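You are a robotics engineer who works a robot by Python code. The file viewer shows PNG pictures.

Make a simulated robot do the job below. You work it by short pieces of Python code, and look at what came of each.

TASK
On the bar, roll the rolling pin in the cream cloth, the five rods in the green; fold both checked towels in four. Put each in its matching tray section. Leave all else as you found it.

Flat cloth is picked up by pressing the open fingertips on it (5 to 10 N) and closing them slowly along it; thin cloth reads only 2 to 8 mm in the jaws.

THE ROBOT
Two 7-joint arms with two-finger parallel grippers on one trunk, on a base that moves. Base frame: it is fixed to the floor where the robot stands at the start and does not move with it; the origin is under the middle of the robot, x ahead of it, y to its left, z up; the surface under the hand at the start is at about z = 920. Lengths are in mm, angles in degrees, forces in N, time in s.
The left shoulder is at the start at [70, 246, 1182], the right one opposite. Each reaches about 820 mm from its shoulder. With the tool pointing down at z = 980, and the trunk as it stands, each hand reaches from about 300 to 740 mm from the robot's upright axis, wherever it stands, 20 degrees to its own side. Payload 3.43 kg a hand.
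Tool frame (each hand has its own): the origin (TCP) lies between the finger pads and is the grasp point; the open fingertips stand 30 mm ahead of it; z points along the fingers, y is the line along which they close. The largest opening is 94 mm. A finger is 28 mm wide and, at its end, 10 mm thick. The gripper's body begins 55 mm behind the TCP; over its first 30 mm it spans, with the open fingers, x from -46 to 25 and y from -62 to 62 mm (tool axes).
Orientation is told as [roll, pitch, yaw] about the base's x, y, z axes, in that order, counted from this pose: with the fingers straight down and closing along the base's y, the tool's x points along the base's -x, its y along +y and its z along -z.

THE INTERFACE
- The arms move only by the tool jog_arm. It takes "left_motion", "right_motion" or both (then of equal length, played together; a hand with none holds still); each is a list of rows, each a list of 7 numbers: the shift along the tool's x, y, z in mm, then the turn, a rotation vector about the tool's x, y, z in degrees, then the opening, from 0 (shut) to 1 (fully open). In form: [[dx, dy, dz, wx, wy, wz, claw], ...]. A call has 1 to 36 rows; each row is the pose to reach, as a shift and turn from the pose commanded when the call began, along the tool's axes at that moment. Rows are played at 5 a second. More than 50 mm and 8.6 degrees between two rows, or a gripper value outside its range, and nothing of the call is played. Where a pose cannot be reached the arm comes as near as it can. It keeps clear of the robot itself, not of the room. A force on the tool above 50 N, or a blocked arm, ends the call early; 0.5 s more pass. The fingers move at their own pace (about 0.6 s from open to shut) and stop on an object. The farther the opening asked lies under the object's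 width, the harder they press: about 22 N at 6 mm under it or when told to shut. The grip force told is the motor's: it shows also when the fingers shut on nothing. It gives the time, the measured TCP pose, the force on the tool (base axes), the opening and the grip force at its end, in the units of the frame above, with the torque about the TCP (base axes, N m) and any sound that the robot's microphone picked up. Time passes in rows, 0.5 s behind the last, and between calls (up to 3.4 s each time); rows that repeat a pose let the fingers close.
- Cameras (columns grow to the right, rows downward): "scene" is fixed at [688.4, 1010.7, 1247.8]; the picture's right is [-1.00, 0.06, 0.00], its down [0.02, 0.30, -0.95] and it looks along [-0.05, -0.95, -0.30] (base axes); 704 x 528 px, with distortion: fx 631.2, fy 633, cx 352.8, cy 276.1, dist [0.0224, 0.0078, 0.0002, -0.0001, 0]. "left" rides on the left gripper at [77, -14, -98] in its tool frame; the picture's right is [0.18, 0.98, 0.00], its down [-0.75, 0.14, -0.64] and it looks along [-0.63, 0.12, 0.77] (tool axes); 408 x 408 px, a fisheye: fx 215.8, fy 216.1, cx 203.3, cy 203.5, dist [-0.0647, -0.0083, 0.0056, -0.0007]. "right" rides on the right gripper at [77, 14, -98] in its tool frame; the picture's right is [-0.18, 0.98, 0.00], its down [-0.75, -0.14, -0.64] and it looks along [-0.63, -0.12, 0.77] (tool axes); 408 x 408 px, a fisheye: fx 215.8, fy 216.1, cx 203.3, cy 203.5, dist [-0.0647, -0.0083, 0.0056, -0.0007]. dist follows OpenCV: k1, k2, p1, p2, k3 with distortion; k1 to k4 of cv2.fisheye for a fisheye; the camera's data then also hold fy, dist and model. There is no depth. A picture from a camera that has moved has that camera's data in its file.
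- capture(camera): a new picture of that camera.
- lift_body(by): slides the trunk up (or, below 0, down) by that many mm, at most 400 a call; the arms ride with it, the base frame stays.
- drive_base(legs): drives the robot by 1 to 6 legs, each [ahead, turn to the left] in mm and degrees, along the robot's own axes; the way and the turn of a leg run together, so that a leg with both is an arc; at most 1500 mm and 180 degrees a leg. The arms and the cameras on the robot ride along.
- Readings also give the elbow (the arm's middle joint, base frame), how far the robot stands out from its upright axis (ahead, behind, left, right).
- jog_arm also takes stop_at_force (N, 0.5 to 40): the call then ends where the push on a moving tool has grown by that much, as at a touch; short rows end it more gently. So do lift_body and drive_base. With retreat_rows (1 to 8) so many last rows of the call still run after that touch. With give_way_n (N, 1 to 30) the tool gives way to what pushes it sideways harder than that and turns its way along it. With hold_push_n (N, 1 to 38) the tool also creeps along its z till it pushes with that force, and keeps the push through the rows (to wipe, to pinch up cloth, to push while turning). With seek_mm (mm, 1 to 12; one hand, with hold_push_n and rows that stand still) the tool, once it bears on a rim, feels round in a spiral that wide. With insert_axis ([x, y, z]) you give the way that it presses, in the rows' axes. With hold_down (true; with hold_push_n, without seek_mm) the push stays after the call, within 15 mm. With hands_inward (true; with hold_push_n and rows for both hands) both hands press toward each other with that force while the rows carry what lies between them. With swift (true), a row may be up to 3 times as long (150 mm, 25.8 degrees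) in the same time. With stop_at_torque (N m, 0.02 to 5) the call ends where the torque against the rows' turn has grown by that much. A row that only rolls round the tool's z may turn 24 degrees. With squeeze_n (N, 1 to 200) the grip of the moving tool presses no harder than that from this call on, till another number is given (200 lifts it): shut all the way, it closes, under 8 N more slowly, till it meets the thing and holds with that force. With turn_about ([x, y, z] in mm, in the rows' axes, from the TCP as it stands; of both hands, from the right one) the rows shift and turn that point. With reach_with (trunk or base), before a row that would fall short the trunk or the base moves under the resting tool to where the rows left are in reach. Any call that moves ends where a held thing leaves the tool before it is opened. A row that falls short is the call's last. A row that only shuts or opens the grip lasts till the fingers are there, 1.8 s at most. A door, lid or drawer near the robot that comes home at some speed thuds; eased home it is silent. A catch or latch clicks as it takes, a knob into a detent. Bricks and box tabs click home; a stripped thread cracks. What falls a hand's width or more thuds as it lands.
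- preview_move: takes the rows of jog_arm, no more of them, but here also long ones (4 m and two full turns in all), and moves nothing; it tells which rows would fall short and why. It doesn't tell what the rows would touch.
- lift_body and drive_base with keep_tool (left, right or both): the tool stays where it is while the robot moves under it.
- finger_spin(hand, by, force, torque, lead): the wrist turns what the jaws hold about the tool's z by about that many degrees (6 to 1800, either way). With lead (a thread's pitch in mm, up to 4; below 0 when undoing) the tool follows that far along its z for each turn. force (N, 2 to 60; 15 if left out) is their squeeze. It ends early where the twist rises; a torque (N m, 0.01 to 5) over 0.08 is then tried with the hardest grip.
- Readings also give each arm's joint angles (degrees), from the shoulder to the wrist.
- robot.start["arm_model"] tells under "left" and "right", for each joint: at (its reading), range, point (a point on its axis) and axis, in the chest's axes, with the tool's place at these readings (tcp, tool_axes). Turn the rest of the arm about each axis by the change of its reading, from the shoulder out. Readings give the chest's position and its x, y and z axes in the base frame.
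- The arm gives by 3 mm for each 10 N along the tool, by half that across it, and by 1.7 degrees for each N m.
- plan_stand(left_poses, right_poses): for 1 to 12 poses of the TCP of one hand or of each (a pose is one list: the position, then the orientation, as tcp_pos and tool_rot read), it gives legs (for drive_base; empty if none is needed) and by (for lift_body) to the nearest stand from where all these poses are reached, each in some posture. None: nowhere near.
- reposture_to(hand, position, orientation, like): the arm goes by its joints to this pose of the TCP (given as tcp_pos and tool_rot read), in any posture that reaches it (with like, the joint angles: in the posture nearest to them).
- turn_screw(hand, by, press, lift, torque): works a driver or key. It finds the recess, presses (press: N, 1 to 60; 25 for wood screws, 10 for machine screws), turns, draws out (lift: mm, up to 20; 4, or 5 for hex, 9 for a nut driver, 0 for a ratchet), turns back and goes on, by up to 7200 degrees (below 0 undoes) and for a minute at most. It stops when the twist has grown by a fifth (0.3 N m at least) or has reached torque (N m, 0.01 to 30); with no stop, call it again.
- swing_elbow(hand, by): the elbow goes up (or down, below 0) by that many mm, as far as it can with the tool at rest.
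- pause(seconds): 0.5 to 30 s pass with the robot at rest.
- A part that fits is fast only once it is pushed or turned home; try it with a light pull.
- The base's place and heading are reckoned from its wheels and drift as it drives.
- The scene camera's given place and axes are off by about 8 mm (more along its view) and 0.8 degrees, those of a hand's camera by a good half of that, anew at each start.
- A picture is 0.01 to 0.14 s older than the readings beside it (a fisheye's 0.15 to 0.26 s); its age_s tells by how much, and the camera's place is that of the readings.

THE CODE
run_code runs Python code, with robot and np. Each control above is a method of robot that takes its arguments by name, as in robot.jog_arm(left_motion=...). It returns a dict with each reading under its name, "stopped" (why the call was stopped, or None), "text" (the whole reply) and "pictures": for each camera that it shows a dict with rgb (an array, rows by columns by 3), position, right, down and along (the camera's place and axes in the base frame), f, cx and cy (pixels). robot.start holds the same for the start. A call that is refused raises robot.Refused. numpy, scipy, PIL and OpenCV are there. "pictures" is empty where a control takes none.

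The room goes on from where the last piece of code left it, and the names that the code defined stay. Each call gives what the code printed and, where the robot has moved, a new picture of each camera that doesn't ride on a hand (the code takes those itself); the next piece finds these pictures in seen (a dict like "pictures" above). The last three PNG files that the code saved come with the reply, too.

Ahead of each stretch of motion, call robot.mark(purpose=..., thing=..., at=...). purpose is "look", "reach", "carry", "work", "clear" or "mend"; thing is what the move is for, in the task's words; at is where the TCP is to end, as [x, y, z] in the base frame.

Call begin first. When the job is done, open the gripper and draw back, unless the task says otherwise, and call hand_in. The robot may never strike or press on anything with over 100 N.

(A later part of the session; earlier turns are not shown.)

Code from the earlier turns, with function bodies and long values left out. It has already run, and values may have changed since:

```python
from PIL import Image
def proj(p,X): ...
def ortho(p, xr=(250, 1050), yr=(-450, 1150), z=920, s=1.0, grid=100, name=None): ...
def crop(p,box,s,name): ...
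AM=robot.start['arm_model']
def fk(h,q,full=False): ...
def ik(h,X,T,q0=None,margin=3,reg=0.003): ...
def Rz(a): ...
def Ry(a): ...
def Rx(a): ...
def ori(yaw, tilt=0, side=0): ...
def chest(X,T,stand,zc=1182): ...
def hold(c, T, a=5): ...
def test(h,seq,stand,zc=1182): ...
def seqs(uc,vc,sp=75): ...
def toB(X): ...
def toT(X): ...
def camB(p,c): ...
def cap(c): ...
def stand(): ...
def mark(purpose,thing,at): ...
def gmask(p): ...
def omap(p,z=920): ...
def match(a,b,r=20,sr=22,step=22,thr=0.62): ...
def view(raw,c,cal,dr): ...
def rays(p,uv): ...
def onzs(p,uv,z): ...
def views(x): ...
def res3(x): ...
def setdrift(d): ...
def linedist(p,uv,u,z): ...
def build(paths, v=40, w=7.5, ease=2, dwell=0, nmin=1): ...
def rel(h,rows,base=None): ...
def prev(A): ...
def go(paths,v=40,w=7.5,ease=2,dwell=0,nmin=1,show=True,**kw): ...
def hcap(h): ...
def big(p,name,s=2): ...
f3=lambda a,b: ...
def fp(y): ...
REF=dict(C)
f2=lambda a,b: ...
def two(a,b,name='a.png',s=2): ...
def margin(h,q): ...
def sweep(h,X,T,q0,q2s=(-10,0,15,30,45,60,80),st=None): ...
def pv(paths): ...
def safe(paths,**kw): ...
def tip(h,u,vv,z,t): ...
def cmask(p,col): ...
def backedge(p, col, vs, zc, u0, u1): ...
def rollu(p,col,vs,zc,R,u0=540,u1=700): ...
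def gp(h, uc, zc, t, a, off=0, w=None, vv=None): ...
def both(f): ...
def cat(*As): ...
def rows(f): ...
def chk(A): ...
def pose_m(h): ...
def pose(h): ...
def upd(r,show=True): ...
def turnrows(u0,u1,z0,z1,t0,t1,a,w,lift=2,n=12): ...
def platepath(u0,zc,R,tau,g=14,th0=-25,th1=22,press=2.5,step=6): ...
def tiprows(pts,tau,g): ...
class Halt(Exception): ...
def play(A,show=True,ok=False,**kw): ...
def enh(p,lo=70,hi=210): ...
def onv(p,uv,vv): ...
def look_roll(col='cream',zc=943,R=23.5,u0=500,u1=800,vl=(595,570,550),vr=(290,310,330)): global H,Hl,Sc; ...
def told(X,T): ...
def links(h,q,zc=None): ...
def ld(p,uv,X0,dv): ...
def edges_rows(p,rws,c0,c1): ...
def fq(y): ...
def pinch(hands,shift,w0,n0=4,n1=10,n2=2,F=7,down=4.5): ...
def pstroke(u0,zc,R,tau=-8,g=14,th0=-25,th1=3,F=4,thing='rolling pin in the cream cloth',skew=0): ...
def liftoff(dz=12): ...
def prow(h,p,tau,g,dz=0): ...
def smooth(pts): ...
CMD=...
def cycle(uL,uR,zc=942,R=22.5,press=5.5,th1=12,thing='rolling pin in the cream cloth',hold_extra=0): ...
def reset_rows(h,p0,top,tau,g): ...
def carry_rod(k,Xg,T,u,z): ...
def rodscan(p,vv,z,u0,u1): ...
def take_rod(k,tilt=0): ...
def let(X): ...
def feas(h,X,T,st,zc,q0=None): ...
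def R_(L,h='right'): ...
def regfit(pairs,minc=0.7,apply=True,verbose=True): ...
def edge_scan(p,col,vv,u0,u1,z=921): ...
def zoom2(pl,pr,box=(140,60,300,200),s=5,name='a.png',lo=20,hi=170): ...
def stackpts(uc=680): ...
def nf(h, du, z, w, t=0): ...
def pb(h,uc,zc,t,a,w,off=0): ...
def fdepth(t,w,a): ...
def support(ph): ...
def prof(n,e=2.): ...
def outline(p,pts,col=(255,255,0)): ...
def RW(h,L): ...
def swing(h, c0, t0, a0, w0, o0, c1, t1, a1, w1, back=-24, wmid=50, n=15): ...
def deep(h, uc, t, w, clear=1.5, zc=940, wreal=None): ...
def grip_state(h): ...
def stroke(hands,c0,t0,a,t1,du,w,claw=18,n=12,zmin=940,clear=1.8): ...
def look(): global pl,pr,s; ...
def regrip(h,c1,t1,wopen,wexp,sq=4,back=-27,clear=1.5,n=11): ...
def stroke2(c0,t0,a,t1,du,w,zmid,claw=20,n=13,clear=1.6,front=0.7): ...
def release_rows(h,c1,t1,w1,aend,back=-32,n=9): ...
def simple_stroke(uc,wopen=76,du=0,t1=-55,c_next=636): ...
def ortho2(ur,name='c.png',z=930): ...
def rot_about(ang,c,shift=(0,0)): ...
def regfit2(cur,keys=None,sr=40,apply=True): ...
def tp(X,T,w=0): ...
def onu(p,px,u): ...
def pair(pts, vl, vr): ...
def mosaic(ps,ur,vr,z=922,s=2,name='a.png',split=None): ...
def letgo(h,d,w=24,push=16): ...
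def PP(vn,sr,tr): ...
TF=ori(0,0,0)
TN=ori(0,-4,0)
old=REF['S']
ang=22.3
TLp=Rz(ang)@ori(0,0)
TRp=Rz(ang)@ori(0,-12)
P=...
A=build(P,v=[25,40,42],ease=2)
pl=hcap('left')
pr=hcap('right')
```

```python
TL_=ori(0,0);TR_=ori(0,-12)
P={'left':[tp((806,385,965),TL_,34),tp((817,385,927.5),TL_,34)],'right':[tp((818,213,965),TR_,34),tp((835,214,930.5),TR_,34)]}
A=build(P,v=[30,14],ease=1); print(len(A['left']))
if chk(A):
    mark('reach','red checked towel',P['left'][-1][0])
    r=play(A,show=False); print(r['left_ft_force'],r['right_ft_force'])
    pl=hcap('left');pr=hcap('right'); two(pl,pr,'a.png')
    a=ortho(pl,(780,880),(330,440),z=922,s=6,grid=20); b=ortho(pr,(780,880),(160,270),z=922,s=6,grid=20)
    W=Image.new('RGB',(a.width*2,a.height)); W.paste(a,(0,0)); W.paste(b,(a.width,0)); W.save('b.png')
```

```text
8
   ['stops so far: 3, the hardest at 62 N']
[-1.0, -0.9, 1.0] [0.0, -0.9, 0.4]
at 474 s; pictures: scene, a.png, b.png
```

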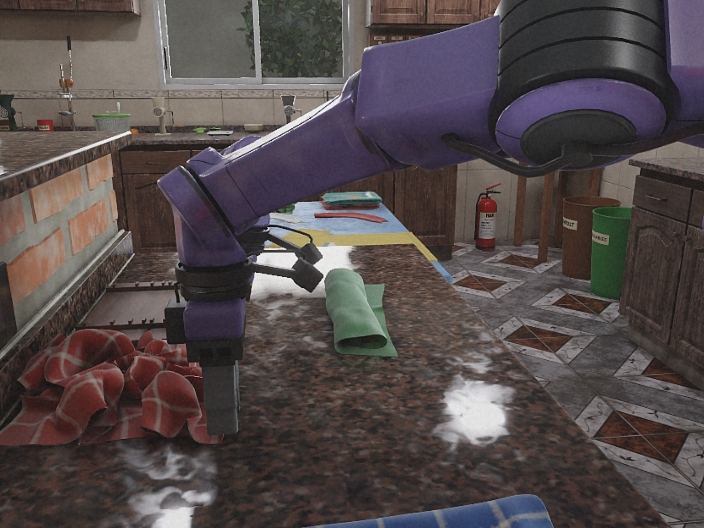

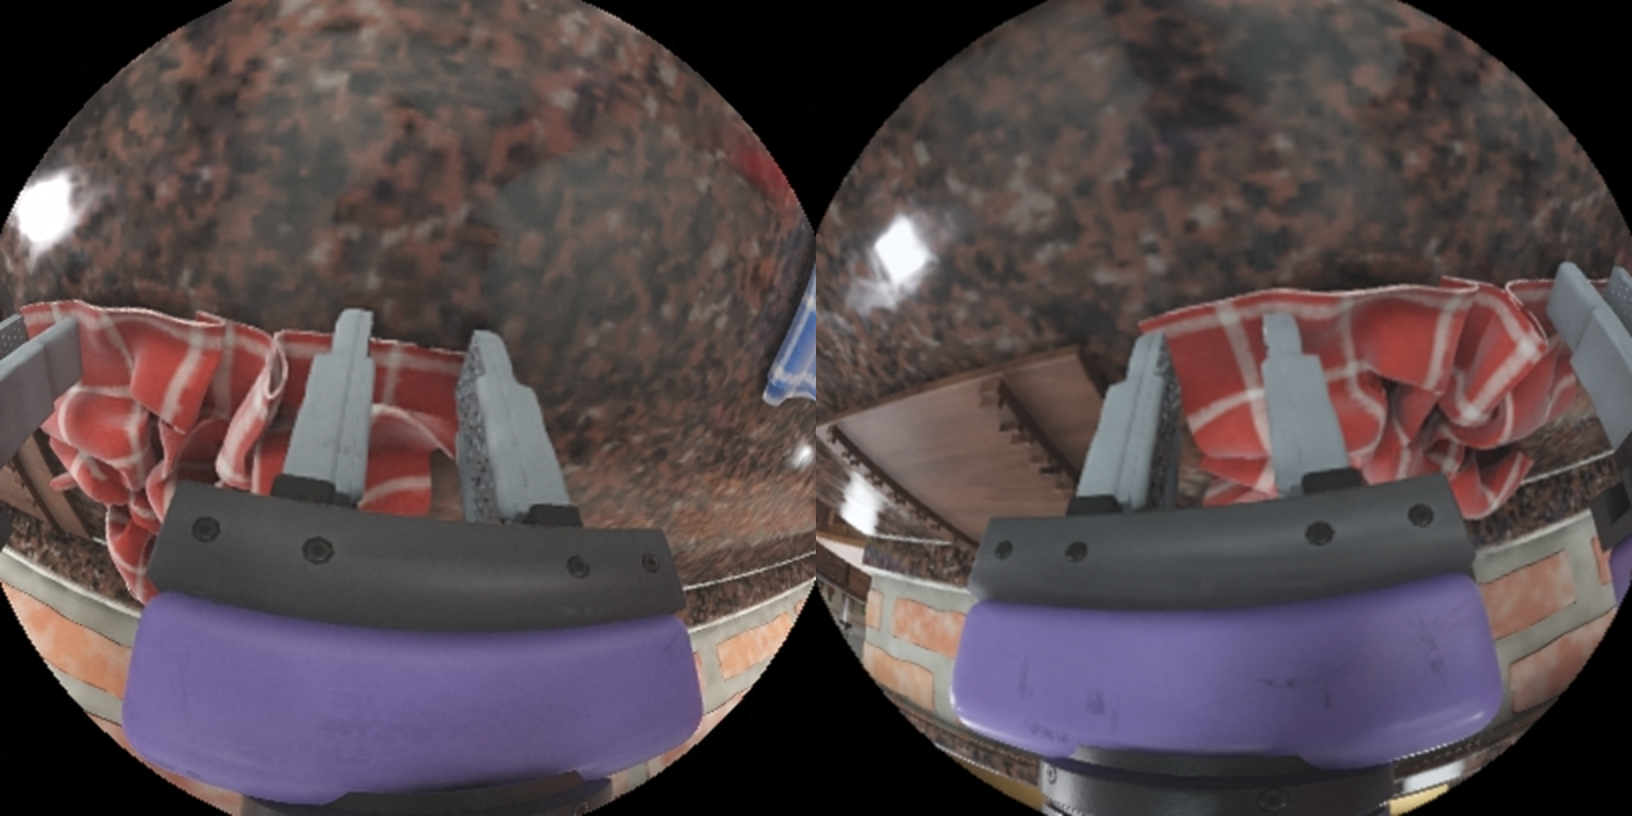

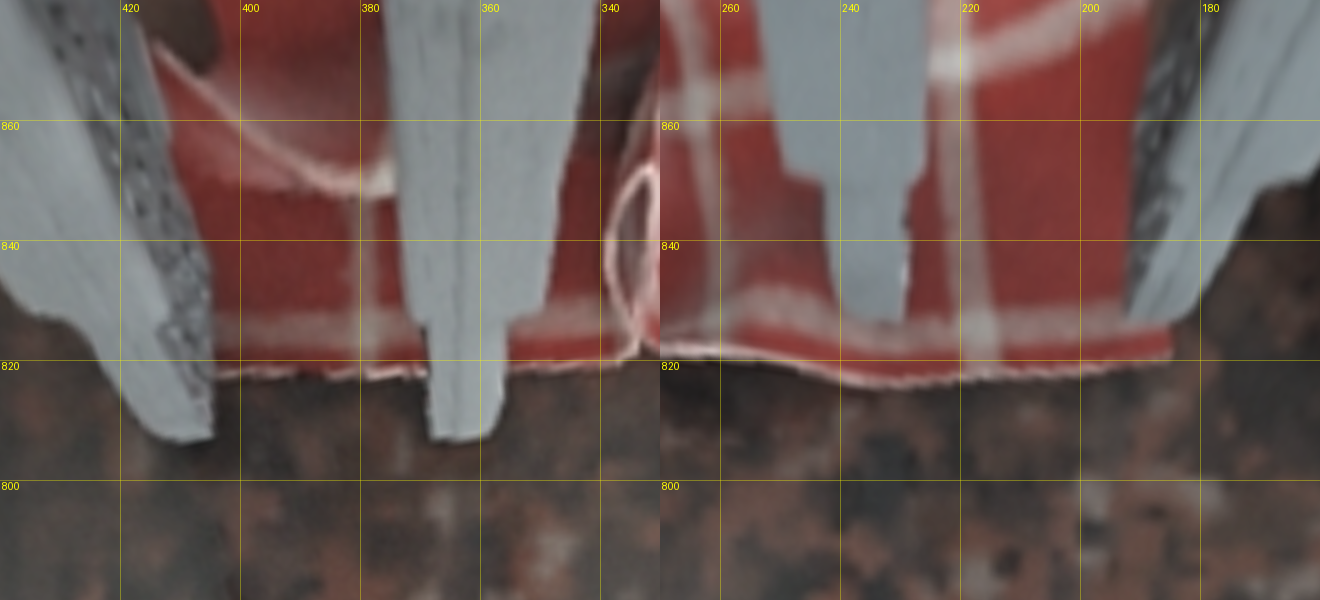

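```python
mark('work','red checked towel',(819,385,975))
A={}
for h,du in(('left',3),('right',2)):
    X,T=pose(h); X=X+np.array([du,0,0]); X1=X+T[:,2]*4.5; n1=8; w0=34
    rw=[(X+T[:,2]*2,T,w0/94)]+[(X1,T,w0/94)]*3+[(X1,T,w0/94*(1-k/n1)) for k in range(1,n1+1)]
    A[h]=rw+[rw[-1]]*2
r=play(A,show=False,hold_push_n=7); print(r['left_grip_width'],r['right_grip_width'],r['left_ft_force'],r['right_ft_force'],pose_m('left')[0],pose_m('right')[0])
CMD['left']=None;CMD['right']=None
P={'left':[tp((800,398,965),ori(0,-6),0)],'right':[tp((812,205,965),ori(0,-14),0)]}
r=safe(P,v=18,ease=1,show=False); print(r['left_grip_width'],r['right_grip_width'])
pl=hcap('left');pr=hcap('right'); two(pl,pr,'a.png')
```

```text
['stops so far: 3, the hardest at 62 N']
2.2 2.4 [-1.8, -0.5, 7.5] [1.7, -0.8, 7.5] [819.02 384.65 951.1 ] [831.14 213.49 953.7 ]
   ['stops so far: 3, the hardest at 62 N']
2.2 2.2
at 485 s; pictures: scene, a.png
```

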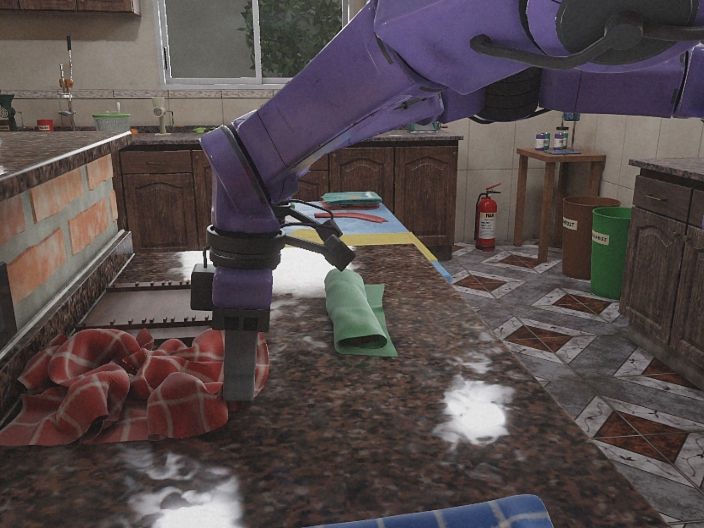

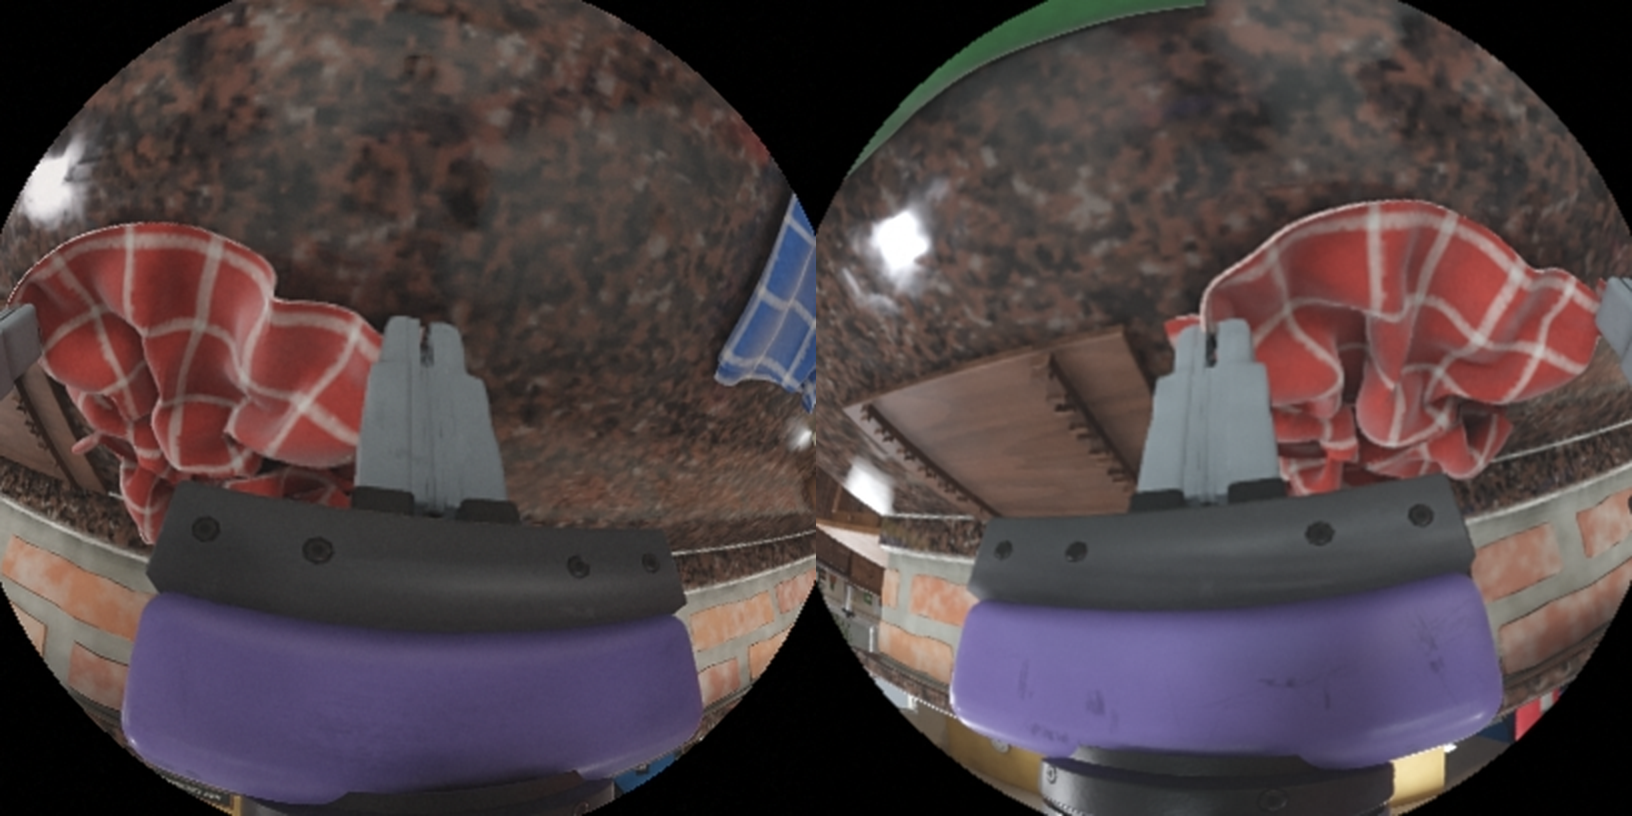

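```python
def RP(pts):
    return {'left':[tp((u,vc+s/2,z),ori(0,t),0) for u,vc,s,z,t in pts],'right':[tp((u,vc-s/2,z-4),ori(0,t),0) for u,vc,s,z,t in pts]}
for th in (-40,-45,-50,-35):
    P=RP([(790,340,222,1130,-22),(768,388,236,1300,-33),(735,398,240,1385,th+3),(600,398,240,1380,th)])
    A=build(P,v=[34,34,22,14],ease=2); t=prev(A); print(th,len(A['left']),t[:200])
    if t.strip()=='every row is in reach': break
P2=RP([(600,398,240,1380,th),(610,398,240,1350,th),(680,398,240,1335,-38),(830,398,240,1160,-28),(760,398,240,1090,-18),(640,398,240,990,-8),(605,398,240,945,-4)])
print(pv({h:P[h]+P2[h] for h in P}))
```

```text
-40 27 every row is in reach
every row is in reach
at 485 s; pictures: scene
```

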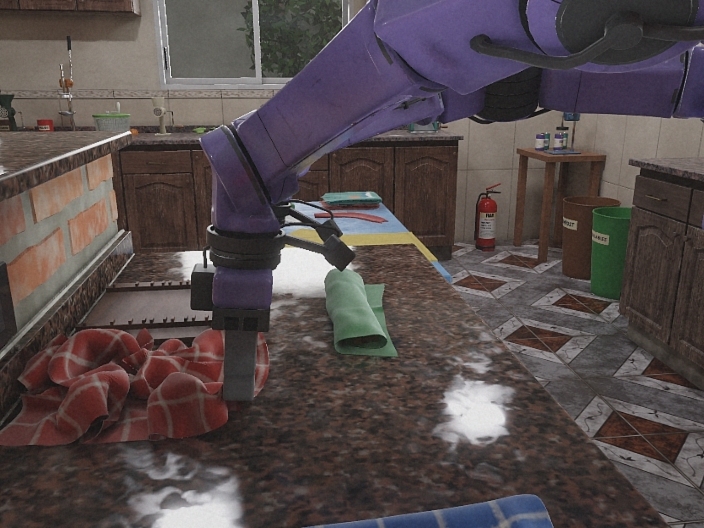

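```python
for uh in (570,585,600):
    P=RP([(790,340,222,1130,-22),(765,388,236,1300,-33),(725,398,240,1385,-37),(uh,398,240,1380,-40)])
    P2=RP([(uh+10,398,240,1350,-40),(uh+80,398,240,1335,-38),(uh+230,398,240,1160,-28),(uh+160,398,240,1090,-18),(uh+40,398,240,990,-6),(uh+10,398,240,945,0)])
    t=pv({h:P[h]+P2[h] for h in P}); print(uh,t[:200])
    if t.strip()=='every row is in reach': break
A=build(P,v=[34,34,22,14],ease=2)
if chk(A):
    mark('work','red checked towel',P['left'][-1][0])
    r=play(A,show=False); print(r['left_grip_width'],r['right_grip_width'],r['left_joint angles'])
    pl=hcap('left');pr=hcap('right'); two(pl,pr,'a.png')
```

```text
570 every row is in reach
   ['stops so far: 3, the hardest at 62 N']
2.2 2.2 [158.8, 45.9, 84.0, 120.0, -21.1, -129.0, 131.9]
at 491 s; pictures: scene, a.png
```

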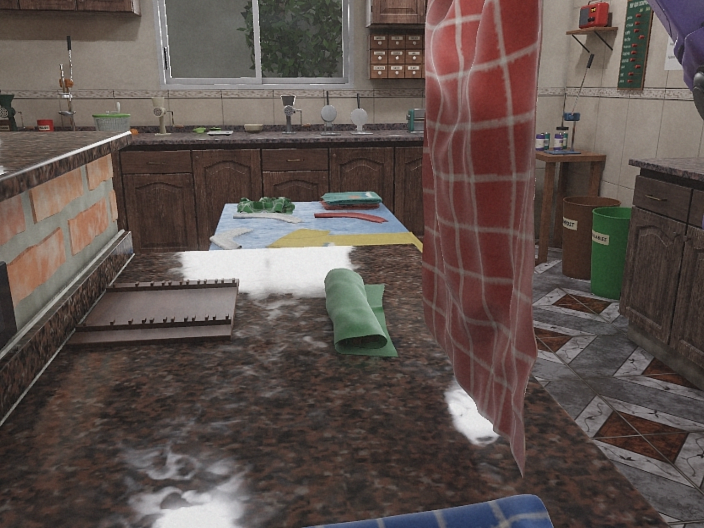

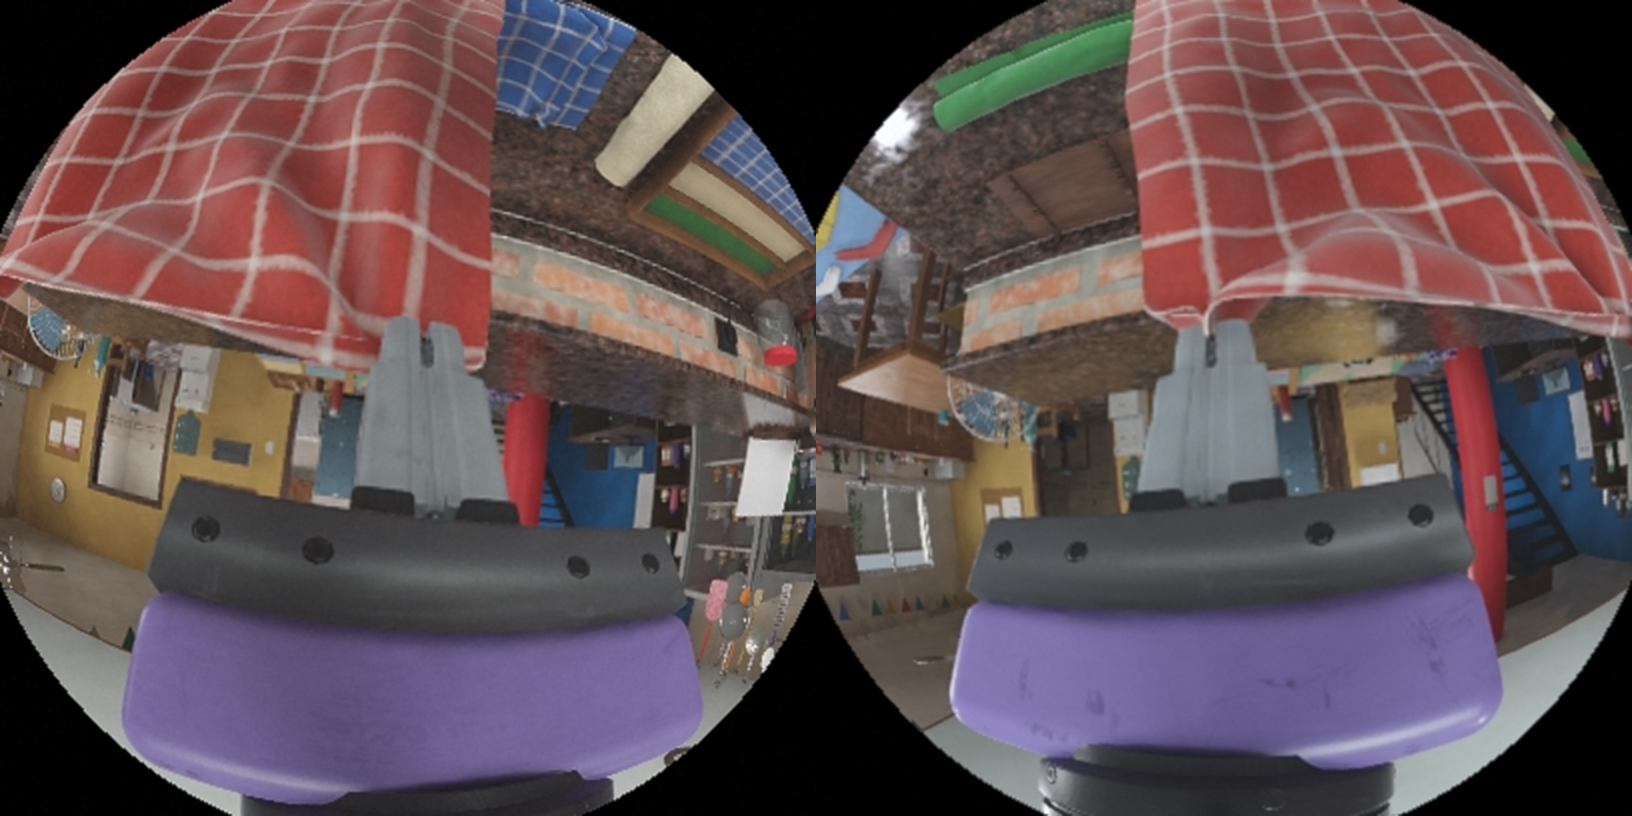

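```python
pl=hcap('left');pr=hcap('right');ps=cap('scene')
print(proj(pl,np.array([765,956,1248.5])),proj(pr,np.array([765,956,1248.5])))
crop(ps,(390,240,580,500),4,'a.png'); crop(pl,(300,120,408,260),6,'b.png')
for px in [(523,475),(428,330)]:
    for u in (545,560,575,590): print(px,u,onu(ps,px,u))
for px in [(523,475),(535,350),(533,120)]: print('v565',onv(ps,px,565))
for px in [(428,330),(423,250),(425,60)]: print('v233',onv(ps,px,233))
```

```text
[364.84 183.5 ] [424.31 137.26]
(523, 475) 545 [545.   479.94 904.55]
(523, 475) 560 [560.   512.42 928.01]
(523, 475) 575 [575.   544.89 951.46]
(523, 475) 590 [590.   577.37 974.92]
(428, 330) 545 [545.   125.41 904.91]
(428, 330) 560 [560.   182.06 928.35]
(428, 330) 575 [575.   238.72 951.78]
(428, 330) 590 [590.   295.37 975.21]
v565 [584.29 565.   965.99]
v565 [ 583.44  565.   1067.46]
v565 [ 598.62  565.   1225.  ]
v233 [573.49 233.   949.41]
v233 [ 583.28  233.   1053.8 ]
v233 [ 588.19  233.   1270.64]
at 493 s; pictures: a.png, b.png
```

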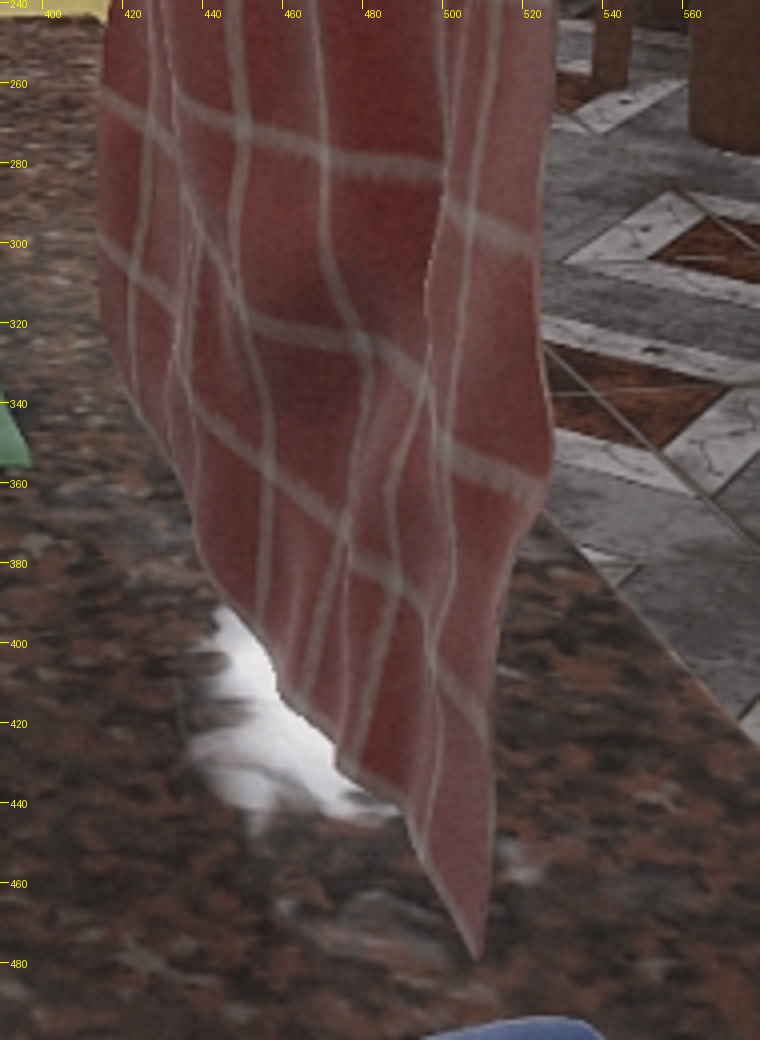

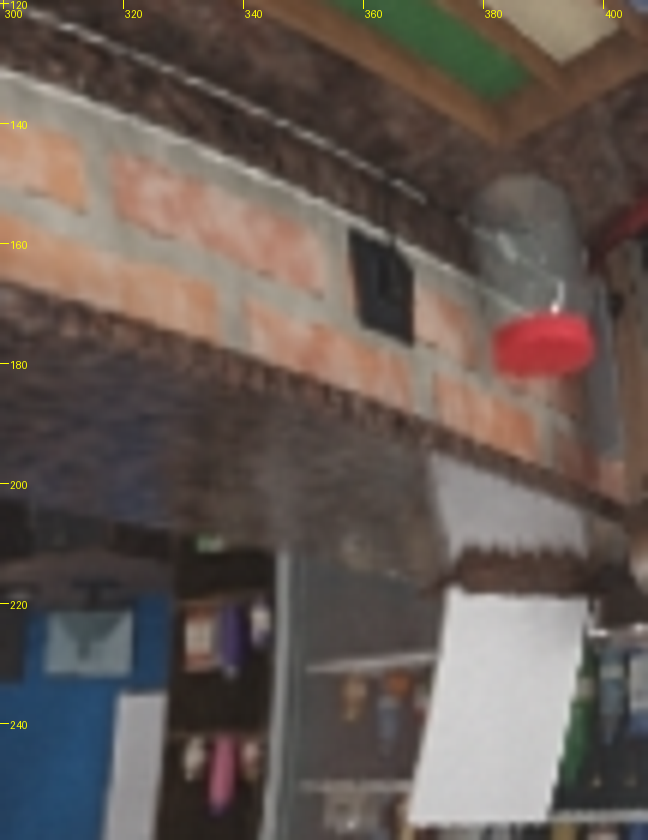

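```python
P=RP([(582,414,241,1358,-40),(610,420,242,1342,-39),(660,420,242,1333,-38),(725,420,242,1283,-34),(795,420,242,1190,-28),(775,420,242,1105,-20),(705,420,242,1042,-9),(655,420,242,1000,-2)])
A=build(P,v=[12,13,17,24,28,28,28,22],ease=2); print(len(A['left']))
if chk(A):
    mark('work','red checked towel',P['left'][-1][0])
    r=play(A,show=False); print(r['left_grip_width'],r['right_grip_width'],r['left_joint angles'])
    pl=hcap('left');pr=hcap('right'); two(pl,pr,'a.png')
    mosaic([pl,pr],(540,850),(190,640),z=922,s=2.5,name='b.png')
```

```text
27
   ['stops so far: 3, the hardest at 62 N']
2.2 2.4 [102.7, 58.1, 72.5, 120.3, -60.8, -96.5, 106.4]
at 499 s; pictures: scene, a.png, b.png
```

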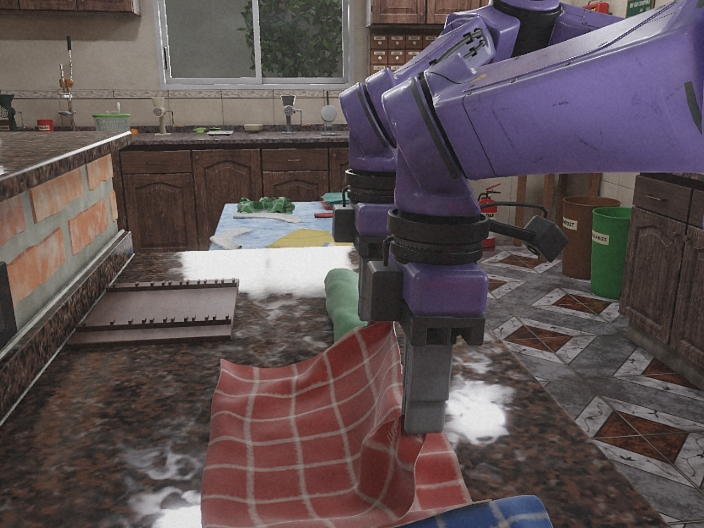

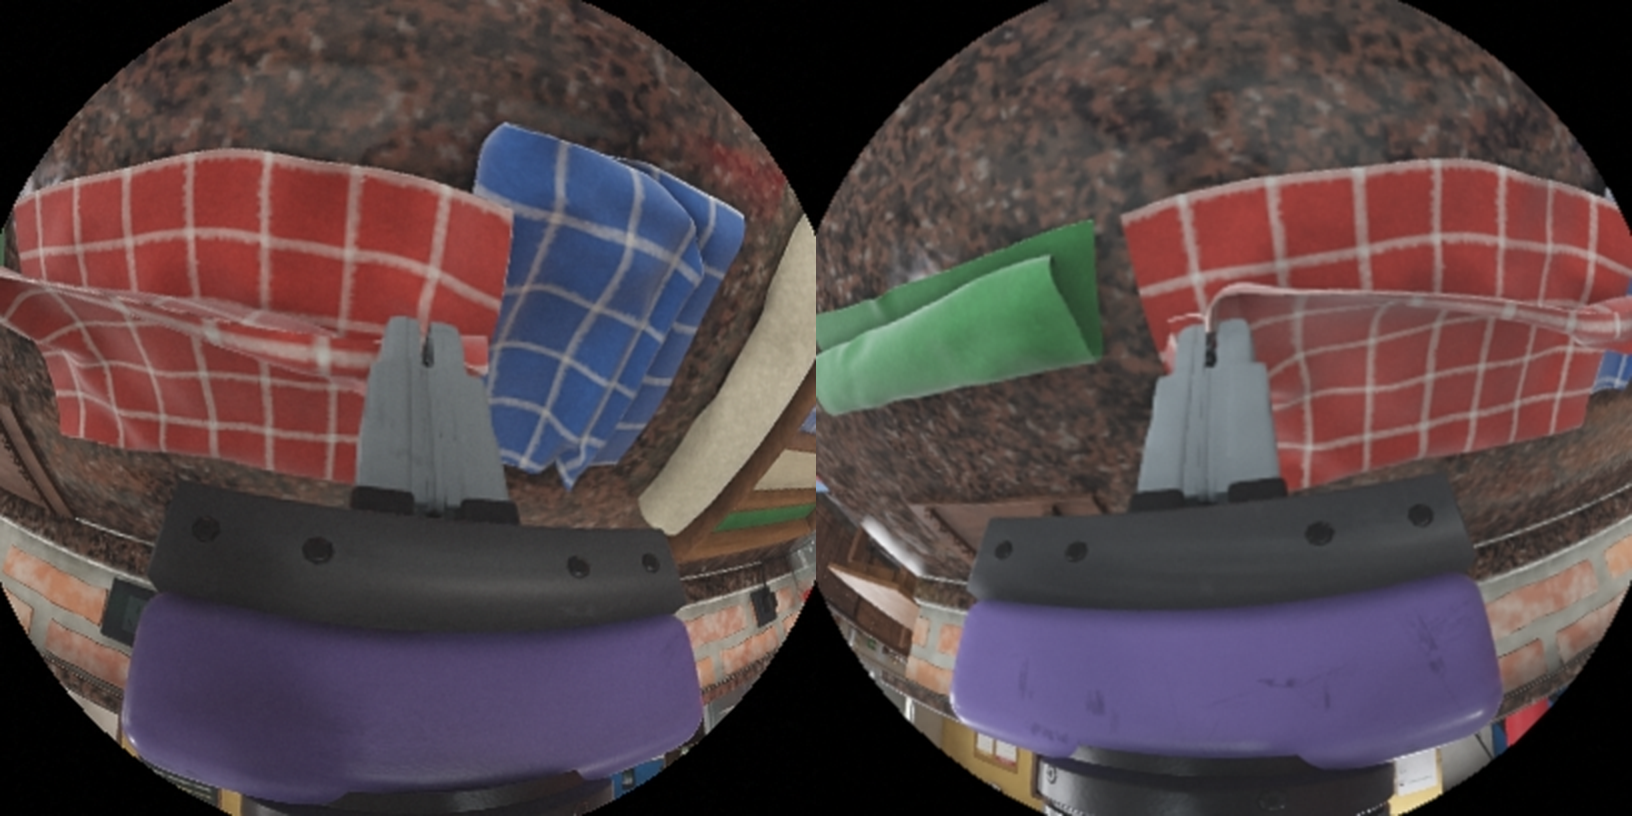

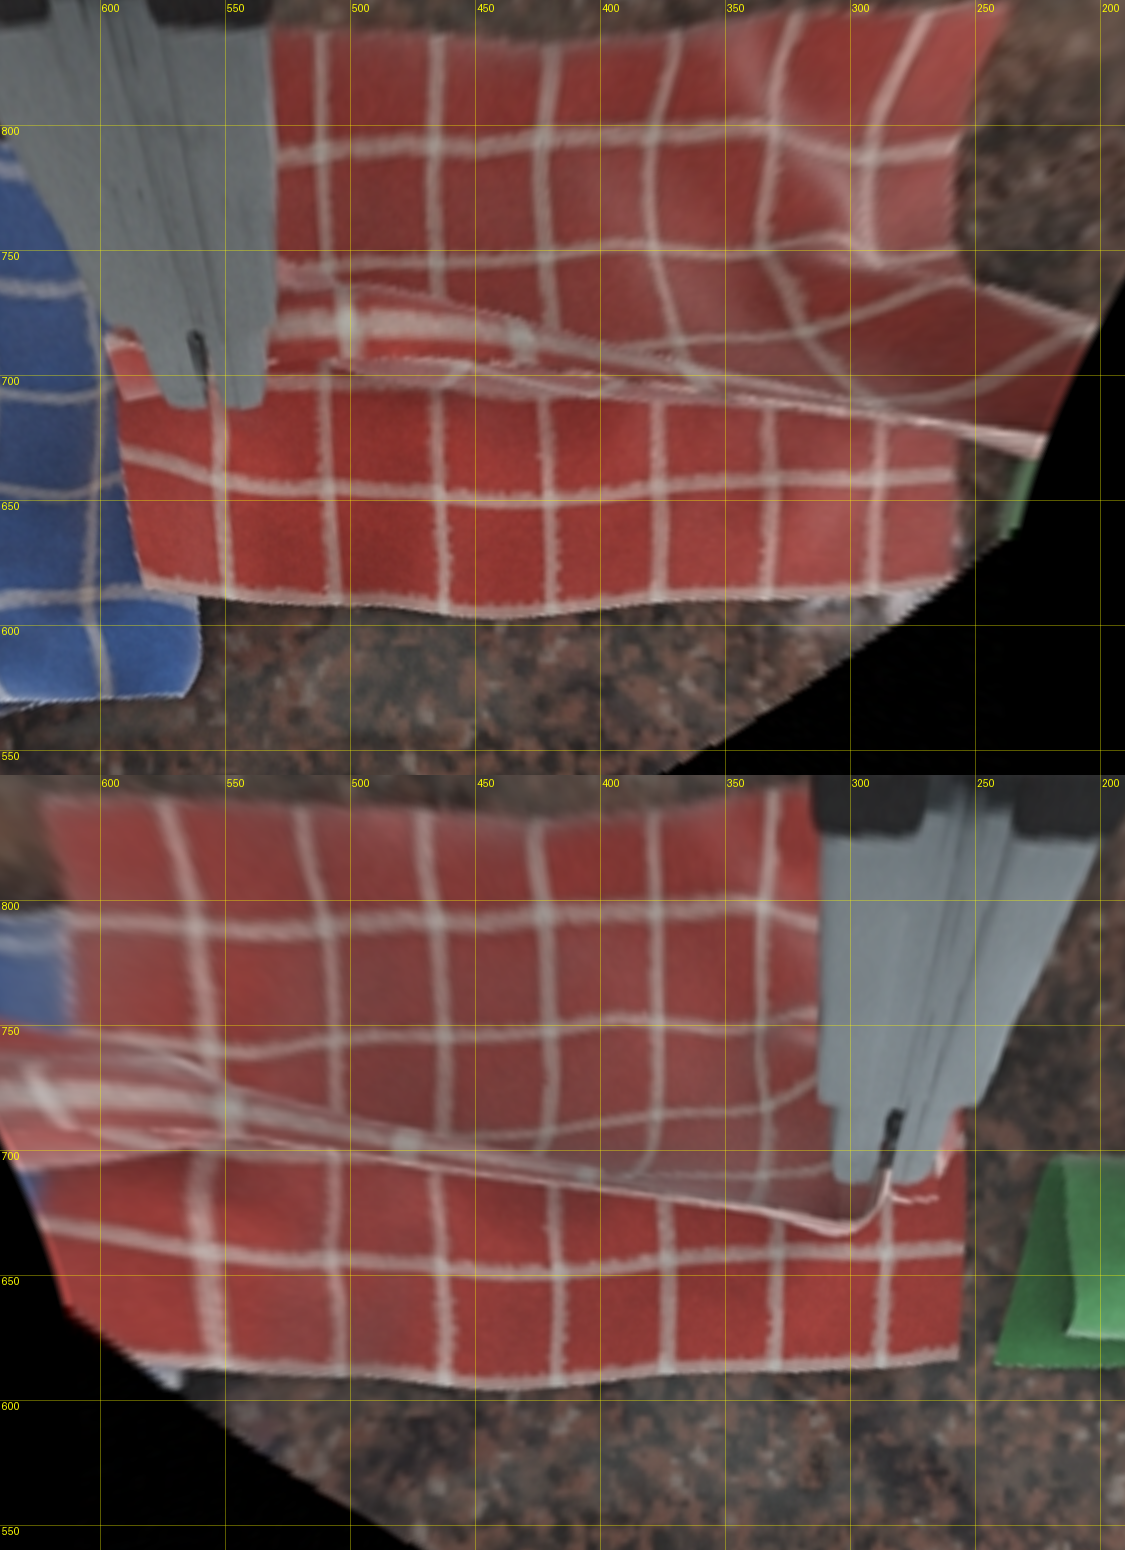

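```python
TL_=ori(0,0);TR_=ori(0,-12,0.7)
P={'left':[tp((628,546,975),TL_,0),tp((612,548,958),TL_,0)],'right':[tp((645,305,968),ori(0,-8),0),tp((633,308,946),TR_,0)]}
A=build(P,v=[18,12],ease=1)
Xl,Xr=A['left'][-1][0],A['right'][-1][0]; ev=np.array([0,1.,0]); ez=np.array([0,0,1.])
for wl,wr,dl,dr,up in [(0,0,0,0,0),(30,30,3,-3,0),(56,56,10,-8,0),(56,56,12,-10,6),(56,56,12,-10,22)]:
    A['left'].append((Xl+ev*dl+ez*up,TL_,wl/94)); A['right'].append((Xr+ev*dr,TR_,wr/94))
print(len(A['left']))
if chk(A):
    mark('work','red checked towel',A['left'][-1][0])
    r=play(A,show=False); print(r['left_grip_width'],r['right_grip_width'])
    pl=hcap('left');pr=hcap('right'); two(pl,pr,'a.png')
    mosaic([pl,pr],(570,860),(190,640),z=922,s=2.5,name='b.png')
```

```text
11
   ['stops so far: 3, the hardest at 62 N']
56.4 56.2
at 501 s; pictures: scene, a.png, b.png
```

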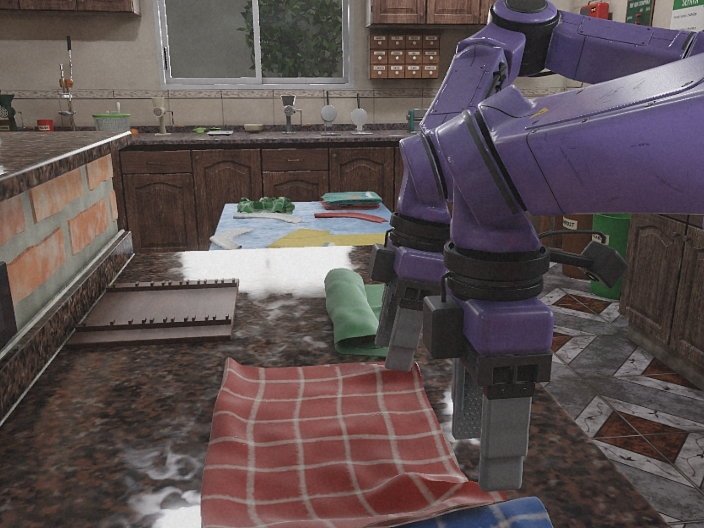

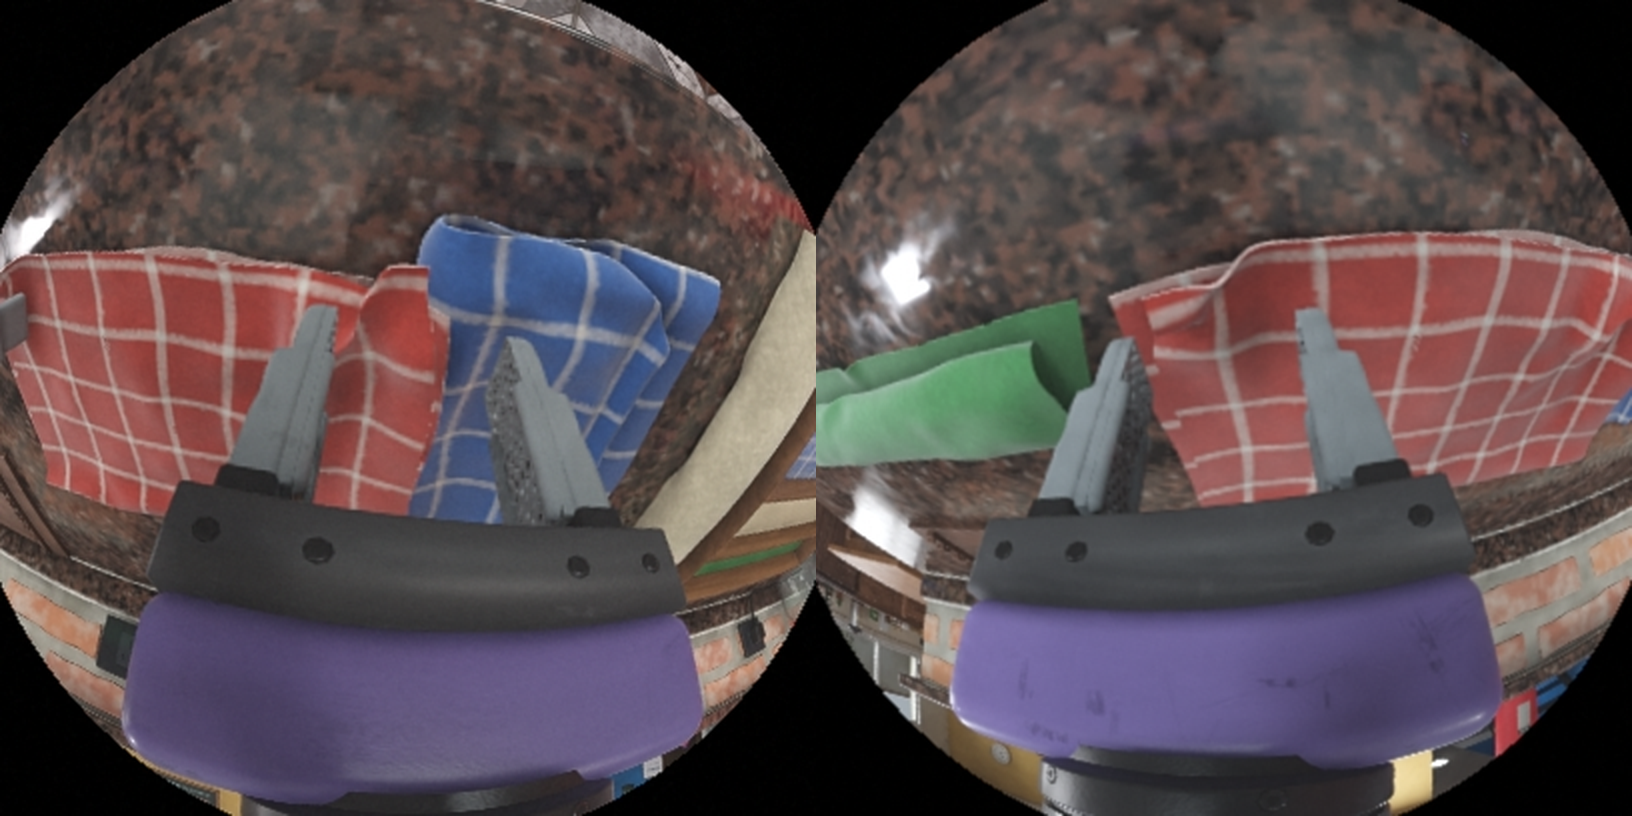

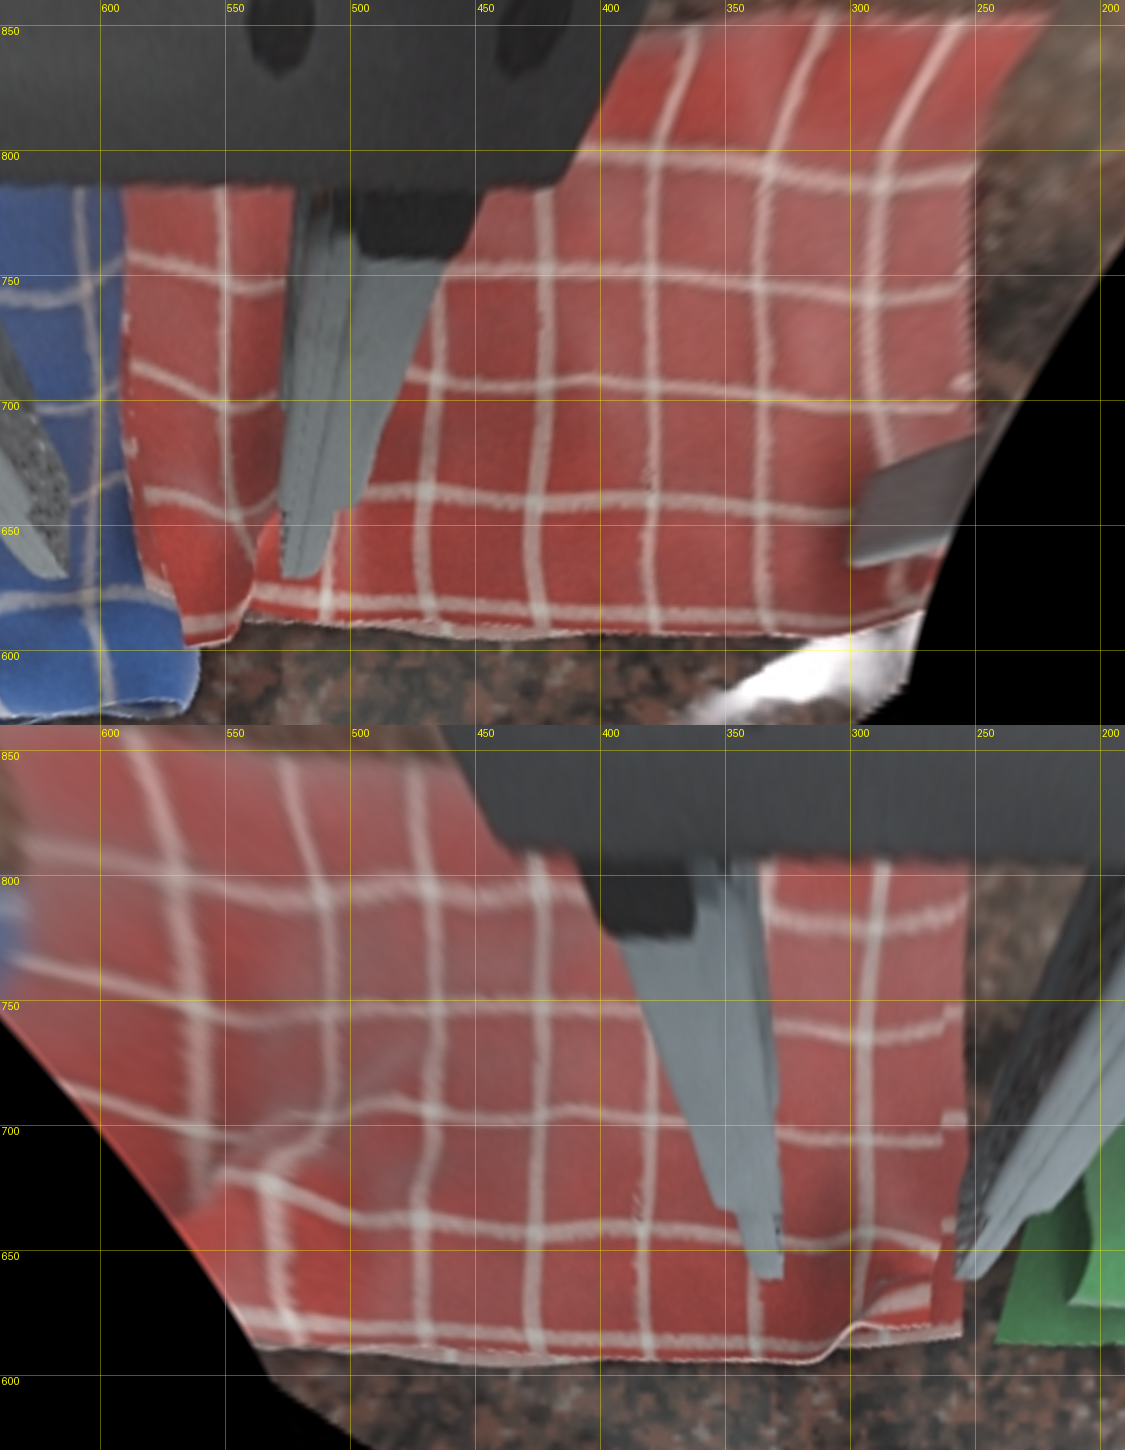

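```python
TF=ori(0,-8);TN=ori(0,-12,0.8)
Xr=pose('right')[0]
P={'left':[tp((720,500,1005),ori(0,-4),48),tp((798,335,985),TF,40),tp((807,294,941),TF,40)],
   'right':[(Xr,TN,56),tp((635,297,940),TN,56),tp((637,296.5,932),TN,56)]}
A=build(P,v=[38,38,18],ease=1); print(len(A['left']))
if chk(A):
    mark('reach','red checked towel',A['left'][-1][0])
    r=play(A,show=False); print(r['left_ft_force'],r['right_ft_force'])
    pl=hcap('left');pr=hcap('right'); two(pl,pr,'a.png')
    a=ortho(pl,(760,870),(230,350),z=924,s=6,grid=20); b=ortho(pr,(590,700),(230,350),z=922,s=6,grid=20)
    W=Image.new('RGB',(a.width*2,a.height)); W.paste(a,(0,0)); W.paste(b,(a.width,0)); W.save('b.png')
```

```text
13
   ['stops so far: 3, the hardest at 62 N']
[-0.8, -0.8, 0.6] [-0.2, -0.5, 0.3]
at 504 s; pictures: scene, a.png, b.png
```

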